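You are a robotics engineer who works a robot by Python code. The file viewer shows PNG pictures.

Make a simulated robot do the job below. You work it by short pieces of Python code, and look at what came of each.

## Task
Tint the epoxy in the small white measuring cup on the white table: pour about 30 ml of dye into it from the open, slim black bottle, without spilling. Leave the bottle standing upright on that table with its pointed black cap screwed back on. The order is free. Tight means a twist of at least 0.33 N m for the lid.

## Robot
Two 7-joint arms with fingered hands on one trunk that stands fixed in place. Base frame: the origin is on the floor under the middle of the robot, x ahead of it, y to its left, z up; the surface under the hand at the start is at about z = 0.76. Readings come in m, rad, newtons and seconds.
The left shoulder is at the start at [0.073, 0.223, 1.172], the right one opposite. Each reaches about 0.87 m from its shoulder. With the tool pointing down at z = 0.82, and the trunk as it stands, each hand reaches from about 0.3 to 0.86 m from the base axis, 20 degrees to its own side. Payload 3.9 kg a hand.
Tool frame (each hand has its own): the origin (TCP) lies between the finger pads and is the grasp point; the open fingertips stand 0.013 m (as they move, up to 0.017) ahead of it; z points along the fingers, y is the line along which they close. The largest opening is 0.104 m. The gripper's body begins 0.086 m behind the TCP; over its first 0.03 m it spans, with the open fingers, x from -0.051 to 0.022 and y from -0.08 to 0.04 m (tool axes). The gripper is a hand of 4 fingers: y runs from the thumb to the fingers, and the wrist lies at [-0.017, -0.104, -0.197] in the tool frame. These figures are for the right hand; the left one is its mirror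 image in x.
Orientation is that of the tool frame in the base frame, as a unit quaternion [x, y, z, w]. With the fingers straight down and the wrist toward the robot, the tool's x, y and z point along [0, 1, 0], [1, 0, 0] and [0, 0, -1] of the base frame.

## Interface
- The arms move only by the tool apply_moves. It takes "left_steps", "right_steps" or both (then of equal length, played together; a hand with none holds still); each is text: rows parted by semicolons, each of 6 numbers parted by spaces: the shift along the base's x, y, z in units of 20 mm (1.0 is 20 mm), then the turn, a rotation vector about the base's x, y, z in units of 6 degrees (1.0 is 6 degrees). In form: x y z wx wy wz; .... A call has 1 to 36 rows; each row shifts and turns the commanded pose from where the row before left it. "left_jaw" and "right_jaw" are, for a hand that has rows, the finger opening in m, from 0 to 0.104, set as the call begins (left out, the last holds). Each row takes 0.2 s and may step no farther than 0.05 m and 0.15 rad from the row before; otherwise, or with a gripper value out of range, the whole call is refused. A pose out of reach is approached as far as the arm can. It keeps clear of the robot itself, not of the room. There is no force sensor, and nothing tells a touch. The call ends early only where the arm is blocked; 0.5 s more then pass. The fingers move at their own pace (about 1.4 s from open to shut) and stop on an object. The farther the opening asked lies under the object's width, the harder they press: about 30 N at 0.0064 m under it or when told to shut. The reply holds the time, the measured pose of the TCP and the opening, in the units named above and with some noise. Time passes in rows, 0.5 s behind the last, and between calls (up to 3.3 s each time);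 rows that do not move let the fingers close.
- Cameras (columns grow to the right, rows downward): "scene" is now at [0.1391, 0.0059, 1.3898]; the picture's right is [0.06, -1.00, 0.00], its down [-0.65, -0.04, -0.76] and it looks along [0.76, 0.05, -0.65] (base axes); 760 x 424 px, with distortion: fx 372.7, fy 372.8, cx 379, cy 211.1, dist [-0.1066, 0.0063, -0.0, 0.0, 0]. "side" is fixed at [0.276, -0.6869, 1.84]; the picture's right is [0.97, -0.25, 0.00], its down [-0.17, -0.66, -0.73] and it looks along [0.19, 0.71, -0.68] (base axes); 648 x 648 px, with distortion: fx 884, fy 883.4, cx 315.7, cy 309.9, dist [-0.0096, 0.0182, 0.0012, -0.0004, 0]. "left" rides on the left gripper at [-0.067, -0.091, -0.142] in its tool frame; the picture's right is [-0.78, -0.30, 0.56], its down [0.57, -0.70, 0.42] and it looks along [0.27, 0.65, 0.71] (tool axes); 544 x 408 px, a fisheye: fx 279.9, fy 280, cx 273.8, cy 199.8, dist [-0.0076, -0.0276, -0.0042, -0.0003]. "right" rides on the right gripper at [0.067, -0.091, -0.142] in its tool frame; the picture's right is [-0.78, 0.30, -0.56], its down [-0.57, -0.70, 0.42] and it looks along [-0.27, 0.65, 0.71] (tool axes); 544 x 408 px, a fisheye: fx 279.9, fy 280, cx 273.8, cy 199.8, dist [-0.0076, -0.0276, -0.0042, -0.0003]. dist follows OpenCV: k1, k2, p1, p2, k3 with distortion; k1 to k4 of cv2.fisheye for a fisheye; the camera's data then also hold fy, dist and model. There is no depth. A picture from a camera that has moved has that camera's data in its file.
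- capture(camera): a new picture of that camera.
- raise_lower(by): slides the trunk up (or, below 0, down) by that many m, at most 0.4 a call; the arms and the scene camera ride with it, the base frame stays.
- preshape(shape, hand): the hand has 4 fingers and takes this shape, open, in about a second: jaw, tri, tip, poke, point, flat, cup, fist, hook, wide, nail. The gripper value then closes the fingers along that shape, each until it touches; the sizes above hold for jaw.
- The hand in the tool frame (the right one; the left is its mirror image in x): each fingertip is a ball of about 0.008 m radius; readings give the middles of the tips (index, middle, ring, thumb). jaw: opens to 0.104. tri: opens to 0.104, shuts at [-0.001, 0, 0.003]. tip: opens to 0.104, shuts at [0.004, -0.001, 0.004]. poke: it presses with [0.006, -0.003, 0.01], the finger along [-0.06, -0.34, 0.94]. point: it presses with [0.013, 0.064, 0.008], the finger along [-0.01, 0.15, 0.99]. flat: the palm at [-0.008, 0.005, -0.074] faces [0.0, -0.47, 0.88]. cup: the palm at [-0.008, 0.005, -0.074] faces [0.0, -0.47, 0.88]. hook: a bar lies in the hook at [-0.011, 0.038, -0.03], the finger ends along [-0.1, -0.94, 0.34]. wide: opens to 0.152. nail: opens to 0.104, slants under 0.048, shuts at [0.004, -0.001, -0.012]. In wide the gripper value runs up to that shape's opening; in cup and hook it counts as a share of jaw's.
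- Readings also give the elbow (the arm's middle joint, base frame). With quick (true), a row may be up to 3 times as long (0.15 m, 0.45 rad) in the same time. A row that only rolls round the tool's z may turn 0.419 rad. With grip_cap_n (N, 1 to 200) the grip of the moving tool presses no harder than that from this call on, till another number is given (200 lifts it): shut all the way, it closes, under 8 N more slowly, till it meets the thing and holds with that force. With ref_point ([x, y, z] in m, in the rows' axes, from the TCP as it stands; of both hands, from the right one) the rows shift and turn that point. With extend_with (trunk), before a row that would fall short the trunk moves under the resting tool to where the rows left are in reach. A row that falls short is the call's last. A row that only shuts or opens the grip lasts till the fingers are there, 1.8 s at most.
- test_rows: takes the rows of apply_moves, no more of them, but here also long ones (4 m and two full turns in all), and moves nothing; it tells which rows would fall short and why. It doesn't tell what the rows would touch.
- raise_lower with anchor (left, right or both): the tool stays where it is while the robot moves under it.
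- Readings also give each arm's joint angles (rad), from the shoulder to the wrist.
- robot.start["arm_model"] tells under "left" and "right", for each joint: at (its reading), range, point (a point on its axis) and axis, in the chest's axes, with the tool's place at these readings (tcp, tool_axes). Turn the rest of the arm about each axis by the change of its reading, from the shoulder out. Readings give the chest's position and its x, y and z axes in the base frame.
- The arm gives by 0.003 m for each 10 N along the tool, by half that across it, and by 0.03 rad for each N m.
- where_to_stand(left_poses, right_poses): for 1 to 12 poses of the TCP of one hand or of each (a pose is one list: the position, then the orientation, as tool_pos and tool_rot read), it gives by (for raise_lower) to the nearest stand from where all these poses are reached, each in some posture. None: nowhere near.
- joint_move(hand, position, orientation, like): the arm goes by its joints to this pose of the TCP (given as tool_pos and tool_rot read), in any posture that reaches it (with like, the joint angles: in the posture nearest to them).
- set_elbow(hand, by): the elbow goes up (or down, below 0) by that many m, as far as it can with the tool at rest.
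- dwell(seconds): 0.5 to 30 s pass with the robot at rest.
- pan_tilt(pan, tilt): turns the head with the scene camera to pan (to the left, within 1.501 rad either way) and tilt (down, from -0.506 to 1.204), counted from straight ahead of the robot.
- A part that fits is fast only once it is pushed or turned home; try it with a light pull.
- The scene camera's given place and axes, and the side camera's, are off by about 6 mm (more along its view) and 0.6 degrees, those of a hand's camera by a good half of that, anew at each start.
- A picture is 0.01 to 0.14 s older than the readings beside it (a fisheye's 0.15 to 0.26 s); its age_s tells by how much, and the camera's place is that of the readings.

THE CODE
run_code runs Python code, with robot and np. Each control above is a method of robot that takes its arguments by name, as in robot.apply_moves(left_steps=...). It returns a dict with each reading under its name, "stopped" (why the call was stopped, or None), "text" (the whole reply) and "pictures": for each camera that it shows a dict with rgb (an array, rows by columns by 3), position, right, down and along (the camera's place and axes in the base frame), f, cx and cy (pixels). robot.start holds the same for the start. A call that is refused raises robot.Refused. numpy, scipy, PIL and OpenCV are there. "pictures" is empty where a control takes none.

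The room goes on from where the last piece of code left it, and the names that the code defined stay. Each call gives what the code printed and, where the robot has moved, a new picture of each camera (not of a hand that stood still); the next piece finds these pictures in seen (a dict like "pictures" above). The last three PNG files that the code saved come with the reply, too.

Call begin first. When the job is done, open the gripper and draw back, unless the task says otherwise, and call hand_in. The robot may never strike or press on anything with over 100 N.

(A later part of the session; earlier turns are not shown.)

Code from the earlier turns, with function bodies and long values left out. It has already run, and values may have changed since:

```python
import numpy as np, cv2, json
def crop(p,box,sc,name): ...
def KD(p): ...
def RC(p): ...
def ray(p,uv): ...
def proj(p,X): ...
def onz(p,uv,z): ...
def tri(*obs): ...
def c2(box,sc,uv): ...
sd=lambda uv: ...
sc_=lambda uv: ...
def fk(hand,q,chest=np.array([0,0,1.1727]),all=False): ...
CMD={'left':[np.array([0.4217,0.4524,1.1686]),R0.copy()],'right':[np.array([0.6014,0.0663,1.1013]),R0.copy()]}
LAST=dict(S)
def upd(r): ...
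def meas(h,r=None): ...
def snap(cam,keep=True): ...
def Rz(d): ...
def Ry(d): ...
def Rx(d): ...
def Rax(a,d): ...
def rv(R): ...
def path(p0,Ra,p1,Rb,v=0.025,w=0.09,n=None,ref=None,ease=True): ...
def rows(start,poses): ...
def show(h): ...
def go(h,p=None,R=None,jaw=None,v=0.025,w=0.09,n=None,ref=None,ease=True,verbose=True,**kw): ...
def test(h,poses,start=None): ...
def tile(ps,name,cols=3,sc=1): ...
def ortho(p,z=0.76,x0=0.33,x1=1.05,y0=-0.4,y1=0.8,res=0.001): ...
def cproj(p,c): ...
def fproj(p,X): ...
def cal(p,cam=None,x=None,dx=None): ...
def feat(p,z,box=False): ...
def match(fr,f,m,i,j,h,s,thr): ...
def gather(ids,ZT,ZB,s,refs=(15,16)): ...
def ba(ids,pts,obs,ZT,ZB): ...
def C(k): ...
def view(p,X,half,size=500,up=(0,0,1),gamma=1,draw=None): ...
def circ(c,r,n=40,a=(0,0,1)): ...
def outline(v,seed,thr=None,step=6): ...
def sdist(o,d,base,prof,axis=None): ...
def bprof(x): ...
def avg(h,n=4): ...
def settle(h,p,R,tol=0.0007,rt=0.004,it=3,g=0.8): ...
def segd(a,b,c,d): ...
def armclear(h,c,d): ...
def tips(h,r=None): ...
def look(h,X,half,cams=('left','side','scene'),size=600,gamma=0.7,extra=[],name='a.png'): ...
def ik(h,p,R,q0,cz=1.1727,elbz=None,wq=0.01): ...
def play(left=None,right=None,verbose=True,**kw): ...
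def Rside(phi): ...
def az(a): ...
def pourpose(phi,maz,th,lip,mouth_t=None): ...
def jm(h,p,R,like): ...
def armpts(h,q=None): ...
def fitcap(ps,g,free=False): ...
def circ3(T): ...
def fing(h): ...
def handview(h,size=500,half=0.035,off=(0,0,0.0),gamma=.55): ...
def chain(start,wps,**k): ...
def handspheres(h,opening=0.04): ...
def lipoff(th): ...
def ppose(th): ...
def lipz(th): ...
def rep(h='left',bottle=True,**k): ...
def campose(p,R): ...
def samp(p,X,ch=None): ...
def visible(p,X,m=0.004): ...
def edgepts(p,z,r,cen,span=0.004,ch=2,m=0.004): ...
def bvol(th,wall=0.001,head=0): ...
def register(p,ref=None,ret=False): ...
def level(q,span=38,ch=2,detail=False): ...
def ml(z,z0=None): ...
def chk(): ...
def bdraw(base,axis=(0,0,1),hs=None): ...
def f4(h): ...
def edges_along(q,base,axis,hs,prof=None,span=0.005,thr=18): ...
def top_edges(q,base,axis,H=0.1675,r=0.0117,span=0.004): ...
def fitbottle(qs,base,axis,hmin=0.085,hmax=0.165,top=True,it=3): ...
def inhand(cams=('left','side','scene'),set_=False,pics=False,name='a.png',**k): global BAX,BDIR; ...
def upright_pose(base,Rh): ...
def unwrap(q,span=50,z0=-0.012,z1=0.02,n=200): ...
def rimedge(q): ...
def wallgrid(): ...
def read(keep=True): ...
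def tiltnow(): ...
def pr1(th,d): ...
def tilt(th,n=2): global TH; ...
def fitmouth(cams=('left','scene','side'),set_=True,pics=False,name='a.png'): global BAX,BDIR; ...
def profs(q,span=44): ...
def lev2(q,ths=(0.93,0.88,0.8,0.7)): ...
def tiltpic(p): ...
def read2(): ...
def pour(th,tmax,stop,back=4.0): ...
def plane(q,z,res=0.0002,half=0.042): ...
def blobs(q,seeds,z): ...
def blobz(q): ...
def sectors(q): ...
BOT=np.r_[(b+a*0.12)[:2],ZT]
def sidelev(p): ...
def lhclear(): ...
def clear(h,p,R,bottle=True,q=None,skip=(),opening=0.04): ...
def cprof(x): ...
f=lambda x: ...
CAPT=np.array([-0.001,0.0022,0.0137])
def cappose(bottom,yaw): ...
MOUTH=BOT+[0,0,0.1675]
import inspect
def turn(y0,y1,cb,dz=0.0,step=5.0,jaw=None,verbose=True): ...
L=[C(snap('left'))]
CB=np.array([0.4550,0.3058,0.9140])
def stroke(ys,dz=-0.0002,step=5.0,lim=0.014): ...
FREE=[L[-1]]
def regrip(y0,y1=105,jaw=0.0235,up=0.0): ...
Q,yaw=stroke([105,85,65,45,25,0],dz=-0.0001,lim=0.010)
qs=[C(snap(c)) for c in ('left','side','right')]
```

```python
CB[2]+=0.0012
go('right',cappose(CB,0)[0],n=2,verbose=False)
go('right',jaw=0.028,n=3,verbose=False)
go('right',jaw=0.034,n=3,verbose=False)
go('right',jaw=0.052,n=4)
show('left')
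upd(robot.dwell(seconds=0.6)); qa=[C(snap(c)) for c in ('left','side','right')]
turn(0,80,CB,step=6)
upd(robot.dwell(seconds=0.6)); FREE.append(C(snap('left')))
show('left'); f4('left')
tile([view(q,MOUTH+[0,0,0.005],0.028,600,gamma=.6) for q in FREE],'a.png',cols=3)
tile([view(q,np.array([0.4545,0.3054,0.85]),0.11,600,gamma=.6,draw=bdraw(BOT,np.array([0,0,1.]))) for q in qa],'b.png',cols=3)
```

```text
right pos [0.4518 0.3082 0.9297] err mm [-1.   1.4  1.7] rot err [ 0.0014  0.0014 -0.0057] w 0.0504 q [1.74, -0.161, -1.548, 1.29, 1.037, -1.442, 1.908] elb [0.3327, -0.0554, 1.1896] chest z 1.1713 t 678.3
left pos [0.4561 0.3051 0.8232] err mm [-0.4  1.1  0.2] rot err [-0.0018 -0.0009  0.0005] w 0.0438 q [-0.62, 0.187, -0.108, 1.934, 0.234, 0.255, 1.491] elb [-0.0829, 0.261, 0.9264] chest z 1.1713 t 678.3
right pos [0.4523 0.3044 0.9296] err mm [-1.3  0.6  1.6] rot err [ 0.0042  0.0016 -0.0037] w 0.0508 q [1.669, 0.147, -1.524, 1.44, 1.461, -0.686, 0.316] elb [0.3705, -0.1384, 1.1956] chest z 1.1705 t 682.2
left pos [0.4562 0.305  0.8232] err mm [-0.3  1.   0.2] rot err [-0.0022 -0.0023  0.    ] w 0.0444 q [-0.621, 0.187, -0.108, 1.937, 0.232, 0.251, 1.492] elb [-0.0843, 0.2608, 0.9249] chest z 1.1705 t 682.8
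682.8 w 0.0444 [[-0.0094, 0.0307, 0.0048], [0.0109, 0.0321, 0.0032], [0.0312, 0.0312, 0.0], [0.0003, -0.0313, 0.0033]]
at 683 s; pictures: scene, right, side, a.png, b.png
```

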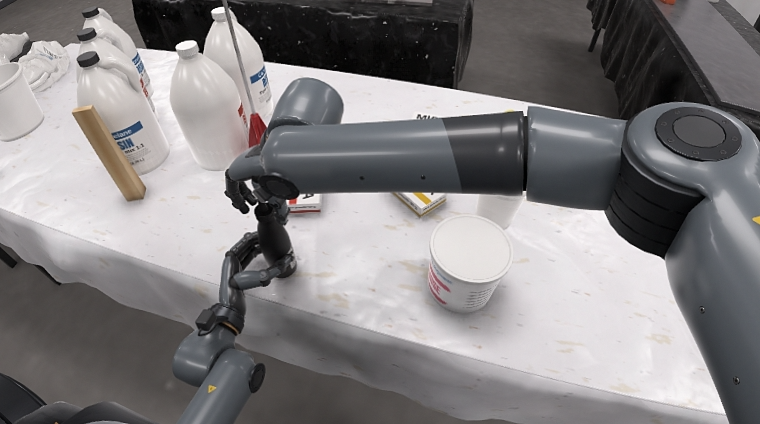

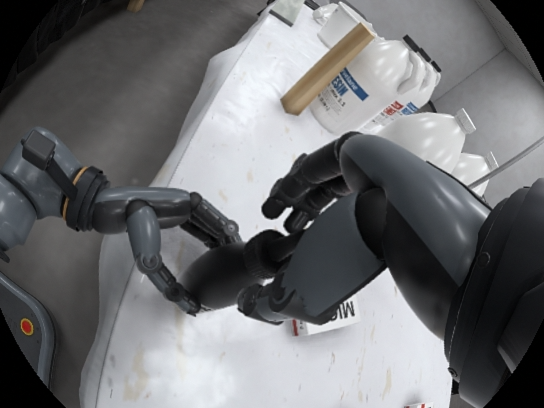

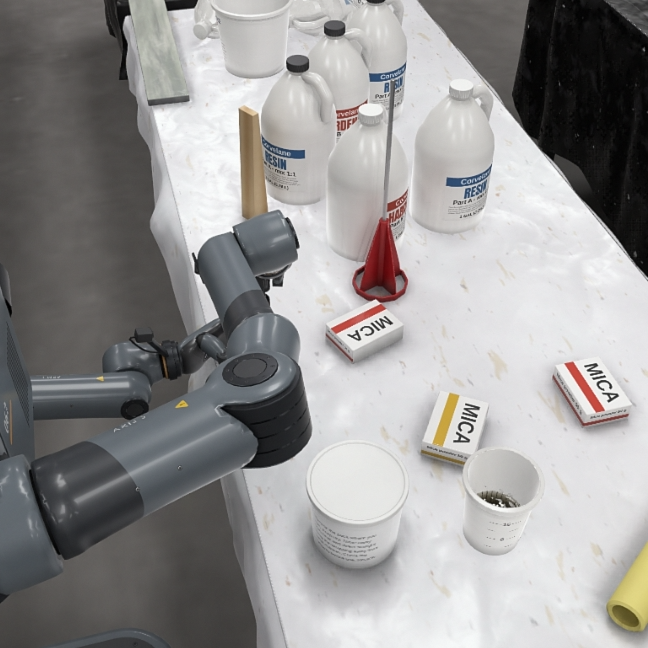

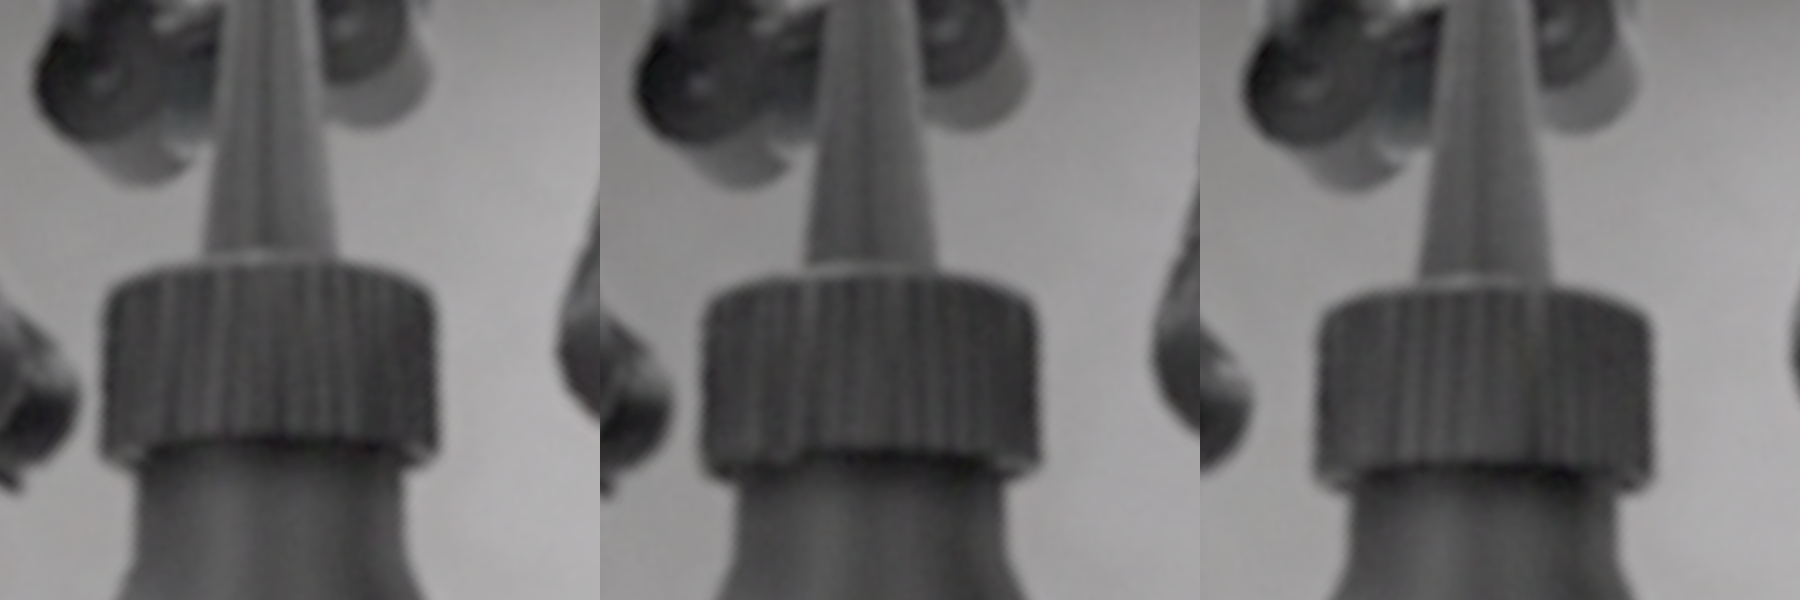

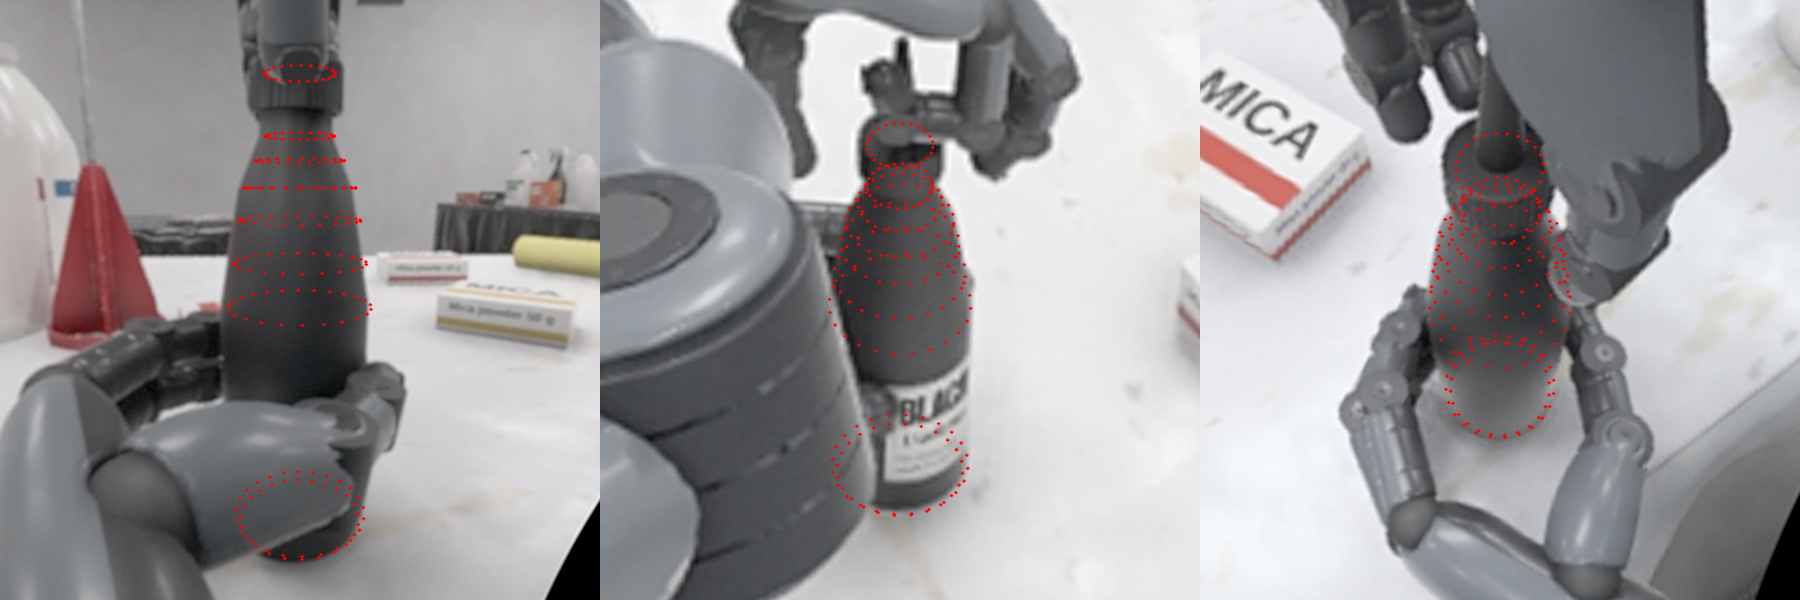

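```python
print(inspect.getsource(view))
import cv2
from scipy import ndimage as ndi
def capimg(q):
    im=view(q,MOUTH+[0,0,0.005],0.028,600,gamma=1.0)
    return np.asarray(im).astype(float).mean(2)
def neck(g):
    out=[]
    for r in (505,515,525):
        row=g[r-4:r+5].mean(0); d=ndi.gaussian_filter1d(row,3,order=1)
        l=np.argmin(d[100:230])+100; rr=np.argmax(d[360:500])+360; out.append((l,rr))
    return np.mean(out,0)
for q in FREE:
    g=capimg(q); l,r=neck(g); c=(l+r)/2; print(l,r,c,r-l)
    D=np.linalg.norm(np.array(q['position'])-MOUTH) if isinstance(q,dict) else None
    th=np.radians(np.arange(-45,45.01,0.25)); s=600/0.056
    u=c+s*0.0148*np.sin(th)/(1-0.0148*np.cos(th)/D)
    prof=np.interp(u,np.arange(600),g[330:420].mean(0)); prof-=ndi.gaussian_filter1d(prof,24); prof*=np.hanning(len(prof))
    ks=np.arange(15,130); A=np.array([abs((prof*np.exp(-1j*k*th)).sum()) for k in ks])
    print(D,[(int(ks[i]),round(A[i])) for i in range(1,len(ks)-1) if A[i]>A[i-1] and A[i]>A[i+1]])
```

```text
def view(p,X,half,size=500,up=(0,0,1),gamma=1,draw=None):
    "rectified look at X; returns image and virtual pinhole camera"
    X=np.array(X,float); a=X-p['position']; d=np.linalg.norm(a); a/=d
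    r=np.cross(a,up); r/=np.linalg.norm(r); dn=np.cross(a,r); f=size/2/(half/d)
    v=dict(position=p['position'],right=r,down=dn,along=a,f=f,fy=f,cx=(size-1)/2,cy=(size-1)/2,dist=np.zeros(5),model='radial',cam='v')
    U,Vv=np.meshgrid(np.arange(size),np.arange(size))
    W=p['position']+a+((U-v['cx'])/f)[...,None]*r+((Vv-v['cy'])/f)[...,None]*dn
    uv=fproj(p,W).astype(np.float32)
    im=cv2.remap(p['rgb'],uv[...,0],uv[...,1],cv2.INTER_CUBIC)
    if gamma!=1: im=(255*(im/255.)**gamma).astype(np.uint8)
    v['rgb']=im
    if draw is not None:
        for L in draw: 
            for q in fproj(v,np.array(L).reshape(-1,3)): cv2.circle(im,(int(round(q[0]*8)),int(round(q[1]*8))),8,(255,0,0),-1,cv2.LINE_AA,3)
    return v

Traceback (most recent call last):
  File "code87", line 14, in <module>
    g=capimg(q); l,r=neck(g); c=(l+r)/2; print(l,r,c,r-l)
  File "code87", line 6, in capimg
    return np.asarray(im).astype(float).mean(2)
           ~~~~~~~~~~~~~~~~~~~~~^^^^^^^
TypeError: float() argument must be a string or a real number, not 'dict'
at 683 s; pictures: none, as the robot has not moved
```

```python
def capimg(q):
    return view(q,MOUTH+[0,0,0.005],0.028,600,gamma=1.0)['rgb'].astype(float).mean(2)
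for q in FREE:
    g=capimg(q); l,r=neck(g); c=(l+r)/2; print(l,r,c,r-l)
    D=np.linalg.norm(np.array(q['position'])-MOUTH)
    th=np.radians(np.arange(-45,45.01,0.25)); s=600/0.056
    u=c+s*0.0148*np.sin(th)/(1-0.0148*np.cos(th)/D)
    prof=np.interp(u,np.arange(600),g[330:420].mean(0)); prof-=ndi.gaussian_filter1d(prof,24); prof*=np.hanning(len(prof))
    ks=np.arange(15,130); A=np.array([abs((prof*np.exp(-1j*k*th)).sum()) for k in ks])
    print(D,[(int(ks[i]),round(A[i])) for i in range(1,len(ks)-1) if A[i]>A[i-1] and A[i]>A[i+1]])
```

```text
134.0 405.0 269.5 271.0
0.1742423078336471 [(22, 124), (29, 102), (39, 179), (53, 26), (71, 8), (81, 6), (93, 4), (110, 4), (128, 0)]
134.0 405.6666666666667 269.83333333333337 271.6666666666667
0.17421715292191697 [(31, 147), (42, 66), (58, 9), (73, 4), (84, 5), (94, 3), (112, 3), (123, 2)]
147.66666666666666 417.6666666666667 282.6666666666667 270.0
0.1737094215366161 [(22, 28), (32, 204), (48, 24), (61, 11), (76, 2), (87, 3), (102, 2), (115, 1), (128, 0)]
at 683 s; pictures: none, as the robot has not moved
```

```python
def state(tag=''):
    out=[]
    for h in('right','left'):
        p,R=meas(h); e=p-CMD[h][0]; er=rv(R@CMD[h][1].T); out+= [h[0],np.round(e*1000,1),np.round(er*1000,1),LAST[h+'_width']]
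    print(tag,*out)
def frames(n=3): return [C(snap('left')) for i in range(n)]
F0=frames(4)
CB=np.array([0.4550,0.3050,0.9128])
turn(80,100,CB,step=5); 
go('right',jaw=0.032,n=3,verbose=False); go('right',jaw=0.0245,n=3,verbose=False); state('light')
go('right',jaw=0.016,n=5,verbose=False); upd(robot.dwell(seconds=0.6)); state('full'); f4('right')
Q=[C(snap('left'))]
y=100
for i in range(5):
    turn(y,y-4,CB,step=2,verbose=False); y-=4; upd(robot.dwell(seconds=0.5)); state(y); Q.append(C(snap('left')))
f4('right'); f4('left')
tile([view(q,MOUTH+[0,0,0.005],0.028,600,gamma=.6) for q in Q],'a.png',cols=3)
```

```text
right pos [0.4535 0.3039 0.9279] err mm [-0.9  1.2  1.4] rot err [ 0.004   0.0003 -0.0003] w 0.0508 q [1.59, 0.072, -1.37, 1.244, 1.775, -0.846, -0.368] elb [0.3644, -0.1254, 1.1743] chest z 1.1705 t 684.1
light r [-0.2  1.8  1. ] [ 4.2 -1.6 -2.3] 0.0269 l [-0.2  1.   0.1] [-0.9  1.8  3.2] 0.0439
full r [-0.4  1.9  0.8] [ 3.8  2.3 -2.3] 0.0237 l [-0.1  1.2  0.1] [-1.3  0.4  3.6] 0.0431
689.4 w 0.0237 [[0.0085, 0.0202, 0.0028], [-0.0109, 0.0211, 0.0035], [-0.031, -0.0033, -0.0643], [-0.0002, -0.0185, 0.0018]]
96 r [-0.9  1.6  1.1] [4.  0.2 1.3] 0.0235 l [-0.3  1.1  0.1] [-1.8 -0.9  0.5] 0.0439
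92 r [-0.7  0.   1. ] [2.  2.  3.1] 0.0231 l [-0.1  0.8  0.3] [ 0.9 -1.8 -5.8] 0.0444
88 r [-0.8  1.4  2. ] [4.1 5.9 2.9] 0.0228 l [-0.2  1.   0.6] [ 0.5 -3.1 -5.4] 0.0441
84 r [-0.8  1.   2.2] [4.2 3.8 6.7] 0.0224 l [-0.3  0.9  0.7] [-2.2 -2.3 -5.4] 0.0442
80 r [ 1.2 -0.4  2.1] [6.2 1.5 6.3] 0.0225 l [-0.3  0.8  0.3] [ 1.3 -0.4 -8.9] 0.0447
697.2 w 0.0225 [[0.0085, 0.0202, 0.0028], [-0.0111, 0.021, 0.004], [-0.031, -0.0033, -0.0643], [0.0, -0.0172, 0.0018]]
697.2 w 0.0447 [[-0.0095, 0.0322, 0.0039], [0.0108, 0.0322, 0.0038], [0.0318, 0.0329, -0.0003], [0.0003, -0.0313, 0.0033]]
at 697 s; pictures: scene, right, side, a.png
```

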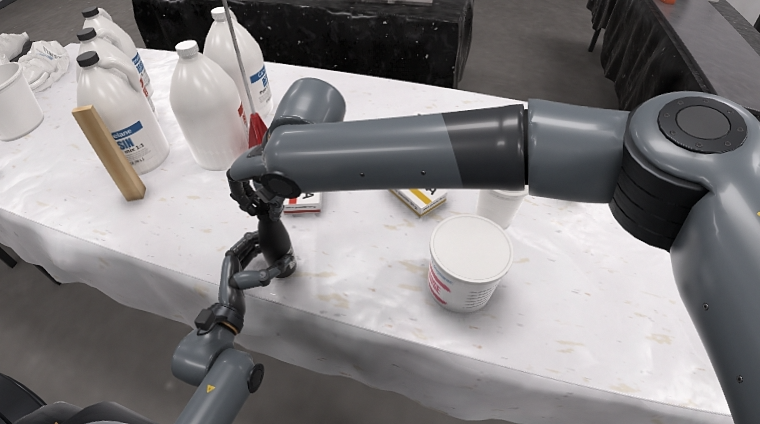

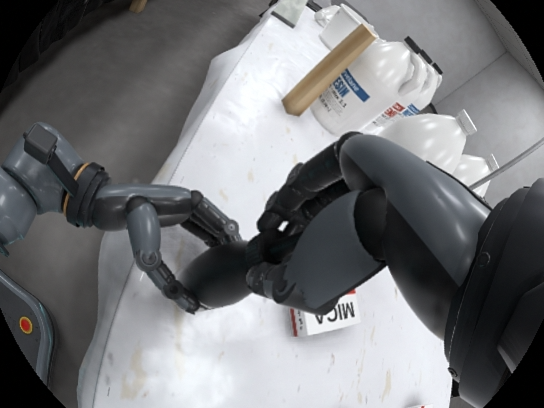

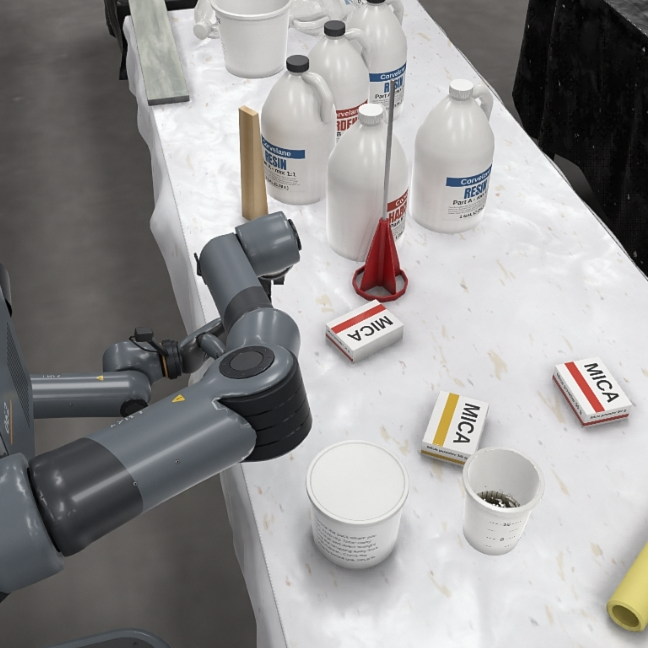

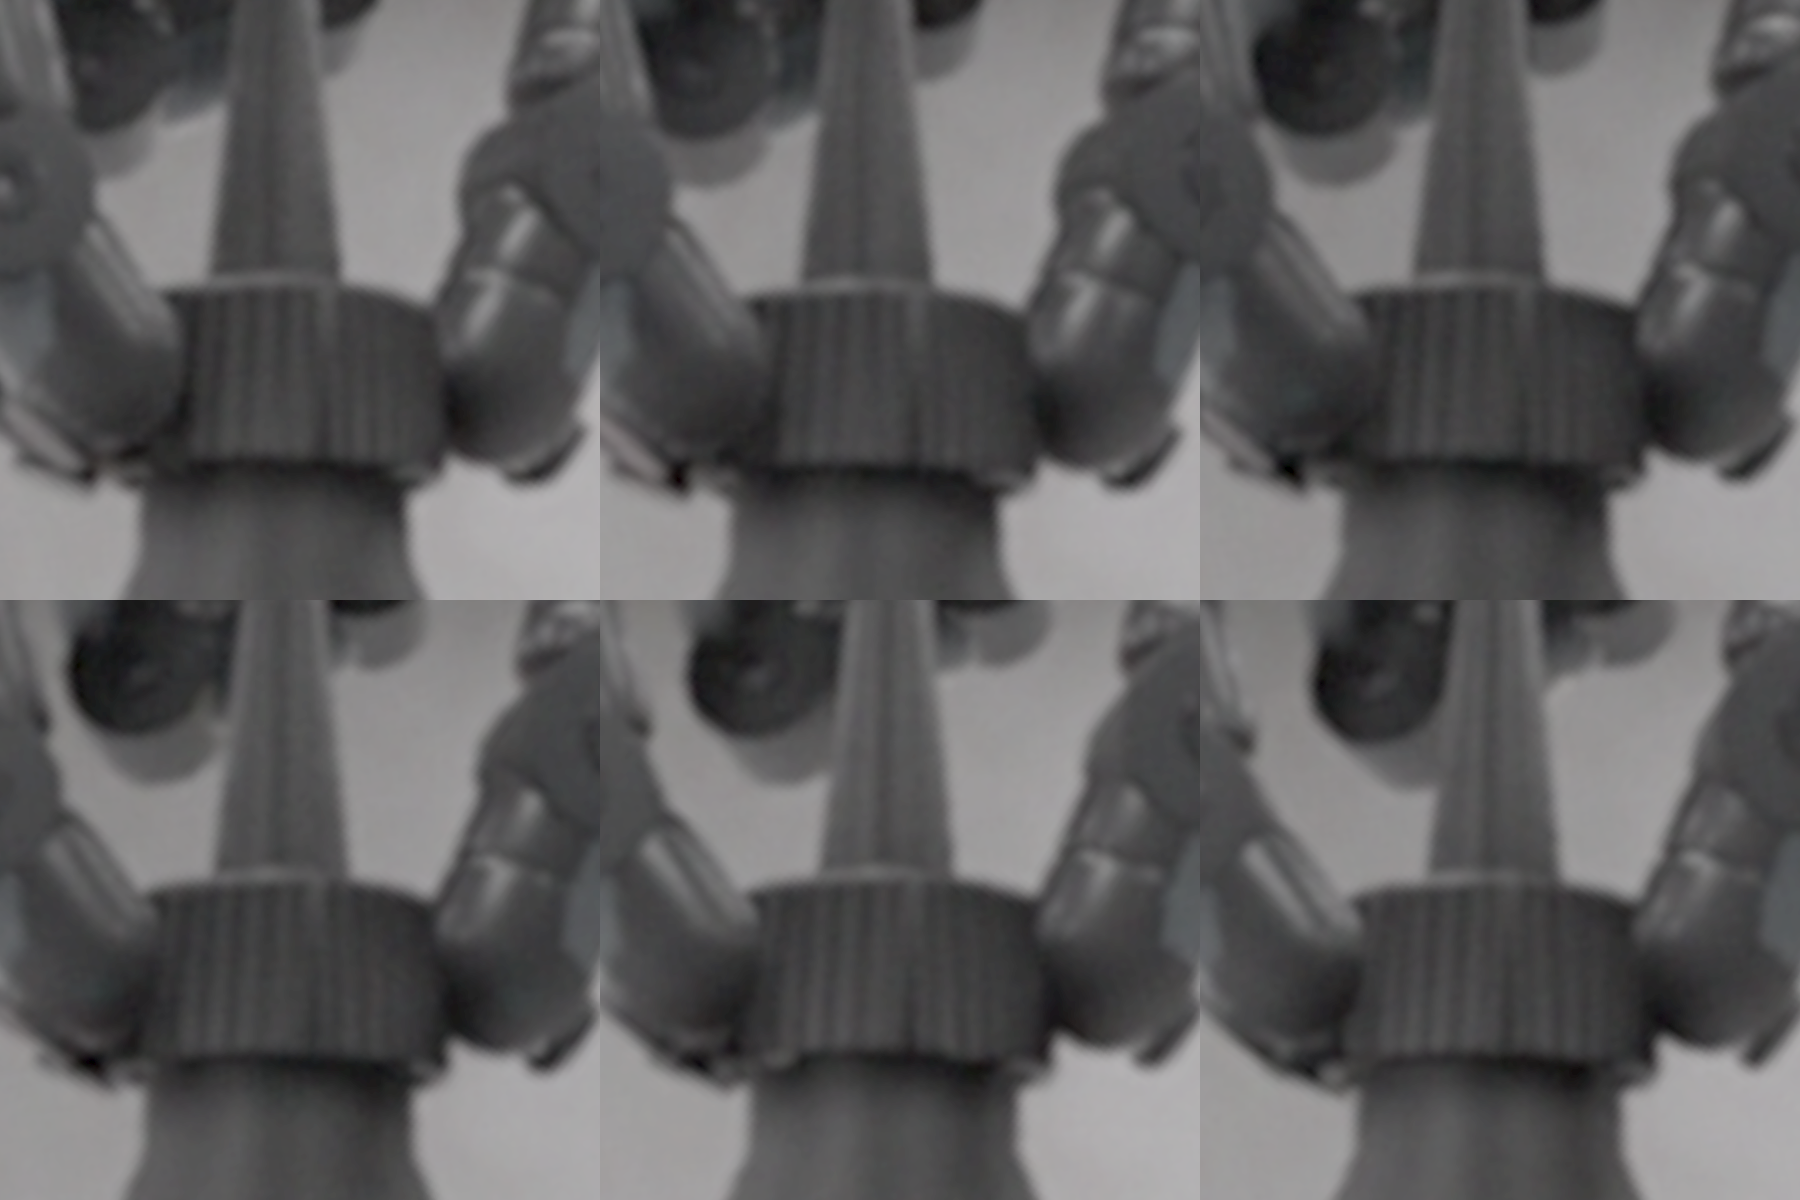

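```python
Q=[]
for i in range(6):
    turn(y,y-4,CB,step=2,verbose=False); y-=4; upd(robot.dwell(seconds=0.5)); state(y); Q.append(C(snap('left')))
    g=capimg(Q[-1]); l,r=neck(g); print('   neck',round((l+r)/2,1),round(r-l,1))
    if abs((l+r)/2-280)>35 or LAST['right_width']<0.0195: break
f4('right'); f4('left')
tile([view(q,MOUTH+[0,0,0.005],0.028,600,gamma=.6) for q in Q],'a.png',cols=3)
```

```text
76 r [0.2 1.9 1.9] [2.5 3.7 9.8] 0.0226 l [-0.3  0.8  0.5] [ -0.    0.  -10.3] 0.0442
   neck 284.7 268.0
72 r [-0.4  2.   1.9] [ 4.3  1.4 10.8] 0.0226 l [-0.3  0.8  0.4] [  0.9  -1.8 -14.7] 0.0448
   neck 278.3 276.0
68 r [-1.4  2.1  2. ] [ 0.  0. 10.] 0.0225 l [-0.4  0.7  0.4] [  0.9  -1.8 -14.7] 0.0448
   neck 276.3 285.3
64 r [-0.2  2.5  1.3] [ 4.8  3.  10.4] 0.0213 l [-0.2  0.5  0.4] [  1.3  -0.4 -11.6] 0.0444
   neck 283.3 268.0
60 r [-1.2  1.1  1.3] [-3.9  1.   3.6] 0.0215 l [-0.2  0.6  0.4] [ 1.8  0.9 -8.5] 0.0444
   neck 307.7 266.0
56 r [-0.6  2.2  1.2] [0.  0.  4.9] 0.0214 l [-0.2  0.6  0.6] [ 1.8  0.9 -8.5] 0.0442
   neck 318.7 265.3
705.7 w 0.0214 [[0.0082, 0.0159, 0.0031], [-0.0108, 0.0228, 0.0042], [-0.031, -0.0033, -0.0643], [0.0001, -0.0178, 0.0026]]
705.7 w 0.0442 [[-0.0103, 0.0313, 0.0043], [0.0108, 0.0322, 0.0038], [0.0319, 0.0315, 0.0006], [-0.0004, -0.0313, 0.003]]
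at 706 s; pictures: scene, right, side, a.png
```

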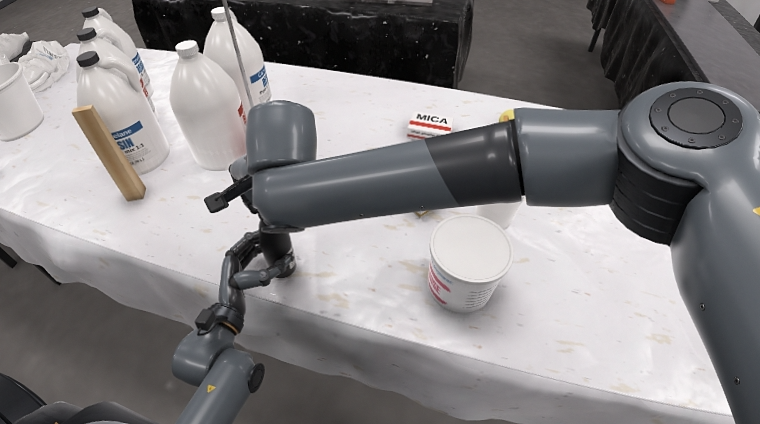

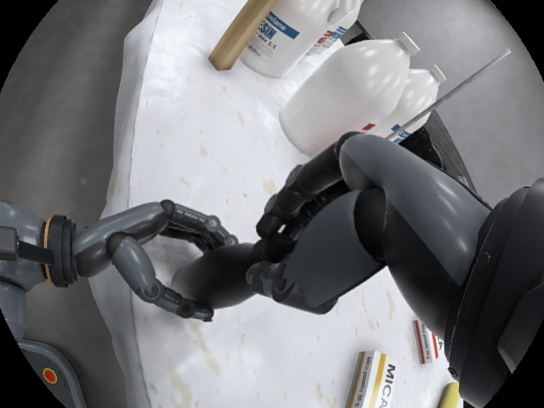

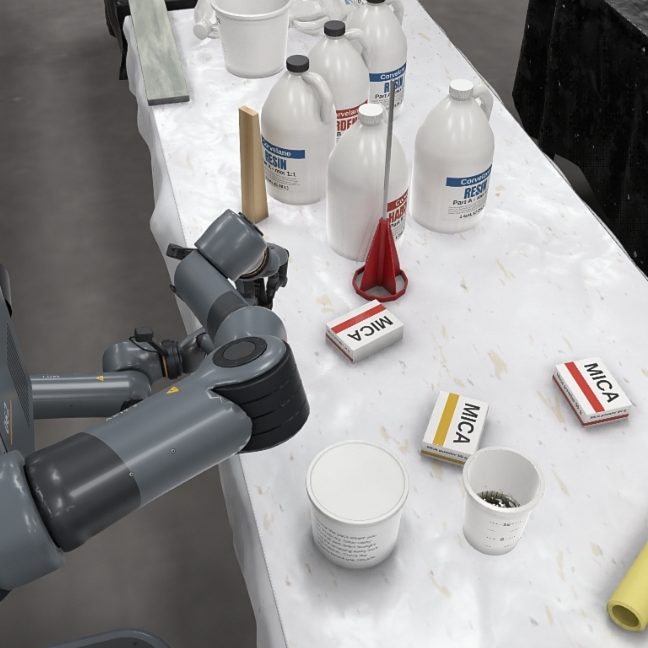

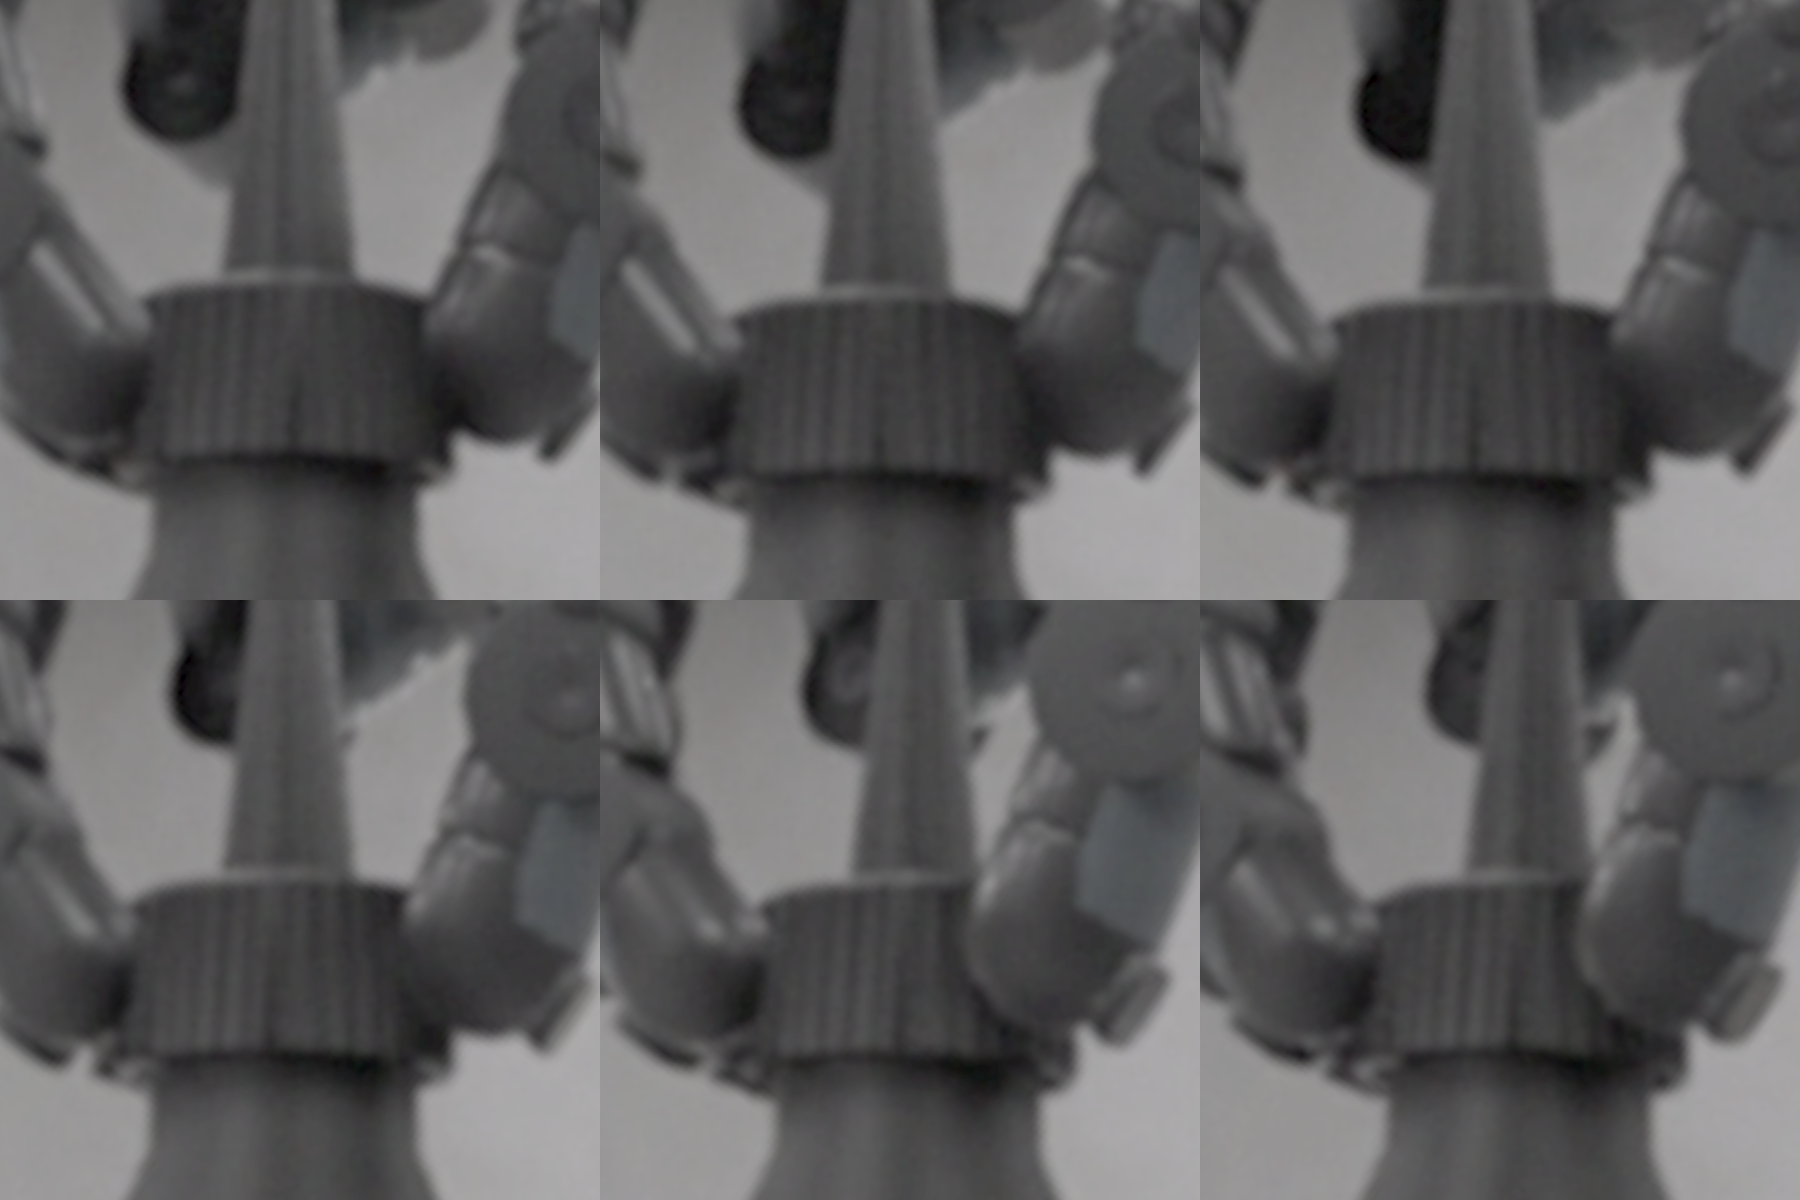

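```python
def letgo(y):
    turn(y,y+4,CB,step=2,verbose=False)
    go('right',jaw=0.0245,n=3,verbose=False); go('right',jaw=0.029,n=3,verbose=False); go('right',jaw=0.035,n=3,verbose=False); go('right',jaw=0.050,n=4,verbose=False)
    state('open'); return y+4
y=letgo(y)
turn(y,80,CB,step=5,verbose=False); upd(robot.dwell(seconds=0.6)); F1=frames(4); state('free')
CAPT0=CAPT.copy(); CAPT=CAPT0+np.array([0.0020,0,-0.001])
turn(80,104,CB,step=5,verbose=False); y=104; state('ready')
go('right',jaw=0.032,n=3,verbose=False); go('right',jaw=0.0245,n=3,verbose=False); state('light'); f4('right')
go('right',jaw=0.012,n=5,verbose=False); upd(robot.dwell(seconds=0.6)); state('full'); f4('right')
Q=[C(snap('left'))]
tile([view(q,MOUTH+[0,0,0.005],0.028,600,gamma=.6) for q in [F0[0],F1[0]]+Q],'a.png',cols=3)
```

```text
open r [-0.4  2.2  1.7] [ 0.   0.  -4.7] 0.0489 l [-1.1  2.   0.6] [-0.   0.  -1.3] 0.0442
free r [-0.8  2.1  2.1] [-2.   0.2 -3.7] 0.0489 l [-1.   1.9  0.6] [-0.   0.  -1.3] 0.0442
ready r [-1.   2.7  1.8] [-0.2  2.  -1.8] 0.0489 l [-1.1  2.   0.5] [ 0.4  1.3 -0.9] 0.0442
light r [-1.2  2.8  1.8] [ 1.7  2.2 -3.8] 0.0252 l [-1.   1.9  0.6] [0.4 1.3 1.8] 0.0442
719.7 w 0.0252 [[0.0092, 0.0198, 0.0036], [-0.0111, 0.0199, 0.0035], [-0.0297, -0.0065, -0.0617], [-0.0006, -0.021, 0.0033]]
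full r [-1.2  2.8  1.6] [ 1.7  2.2 -3.8] 0.0223 l [-0.9  2.   0.5] [-2.3  2.2  1.8] 0.0442
722.0 w 0.0223 [[0.0092, 0.0198, 0.0036], [-0.011, 0.0183, 0.0042], [-0.0295, -0.005, -0.0646], [0.0003, -0.0195, 0.0012]]
at 722 s; pictures: scene, right, side, a.png
```

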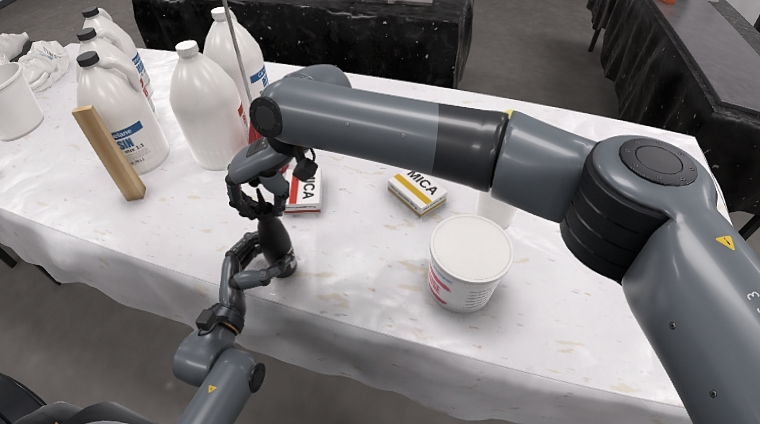

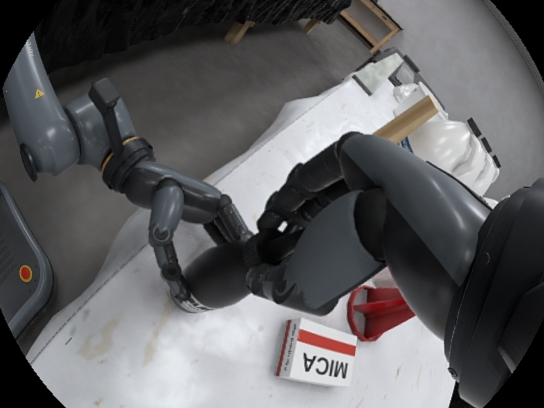

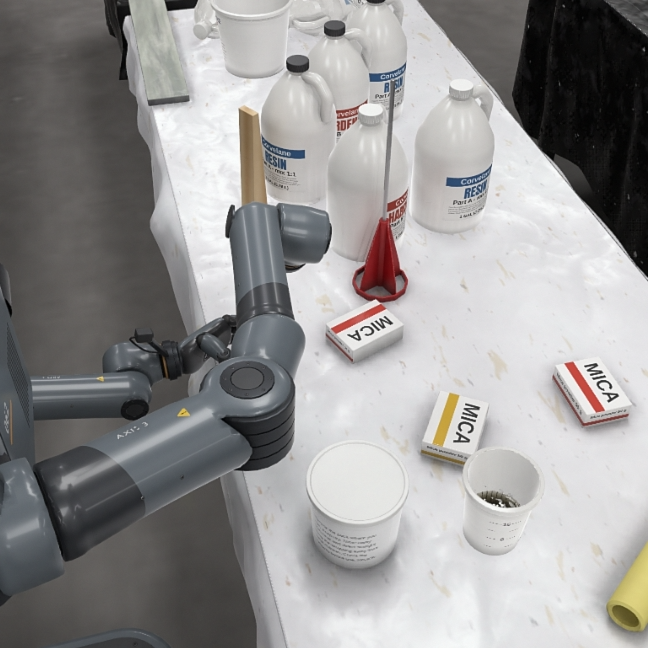

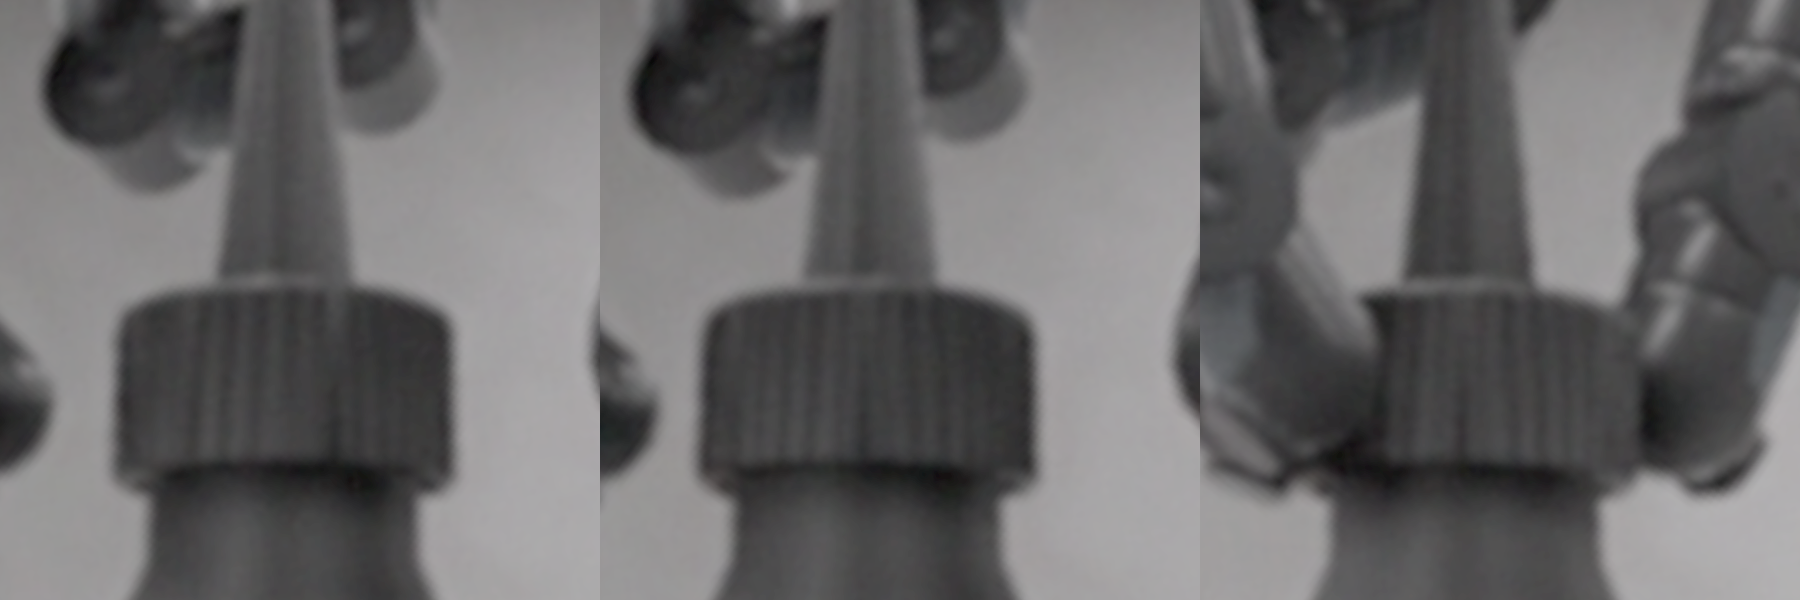

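```python
def tighten(y,n=10,d=4):
    Q=[]; best=0
    c0=np.mean(neck(capimg(C(snap('left')))))
    for i in range(n):
        turn(y,y-d,CB,step=2,verbose=False); y-=d; upd(robot.dwell(seconds=0.5)); Q.append(C(snap('left')))
        g=capimg(Q[-1]); l,r=neck(g); state(f'{y} neck {(l+r)/2:.0f} {r-l:.0f}')
        tw=-rv(meas('left')[1]@CMD['left'][1].T)[2]; best=max(best,tw)
        if abs((l+r)/2-c0)>35 or LAST['right_width']<0.018 or (best>0.010 and tw<best-0.0045) or tw>0.03: break
    f4('right'); f4('left')
    return y,Q
y,Q=tighten(y)
tile([view(q,MOUTH+[0,0,0.005],0.028,450,gamma=.6) for q in Q],'a.png',cols=4)
```

```text
100 neck 292 270 r [-0.9  2.7  1.8] [3.8 2.3 1.7] 0.0219 l [-0.9  1.7  0.5] [1.8 0.9 0.5] 0.0439
96 neck 274 270 r [-0.4  1.8  1.4] [-0.1  2.   5.4] 0.0213 l [-1.   1.5  0.6] [-1.8 -0.9 -5.8] 0.044
92 neck 292 267 r [-0.8  1.7  1.3] [2.  2.  5.1] 0.0214 l [-1.1  1.5  0.7] [-0.4 -1.3 -7.1] 0.0443
88 neck 288 268 r [-1.7  1.6  1.9] [ 6.   1.9 12.9] 0.0213 l [0.2 0.3 0.3] [  0.9  -1.8 -14.7] 0.0445
84 neck 279 269 r [-1.6  2.2  2.2] [ 4.1  1.8 12.7] 0.0215 l [0.3 0.2 0.4] [  0.1  -4.5 -17.4] 0.0446
80 neck 267 279 r [-2.6  2.5  2. ] [0.2 2.  0.3] 0.0213 l [1.2 0.7 0.3] [ 2.7 -0.9 -4. ] 0.0396
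730.5 w 0.0213 [[0.0092, 0.021, 0.0045], [-0.0108, 0.0169, 0.0027], [-0.0292, -0.0044, -0.0637], [0.0074, -0.019, 0.0018]]
730.5 w 0.0396 [[-0.009, 0.0275, 0.0029], [0.0114, 0.0277, 0.0038], [0.0321, 0.031, 0.0012], [-0.0002, -0.0272, 0.0032]]
at 730 s; pictures: scene, right, left, side, a.png
```

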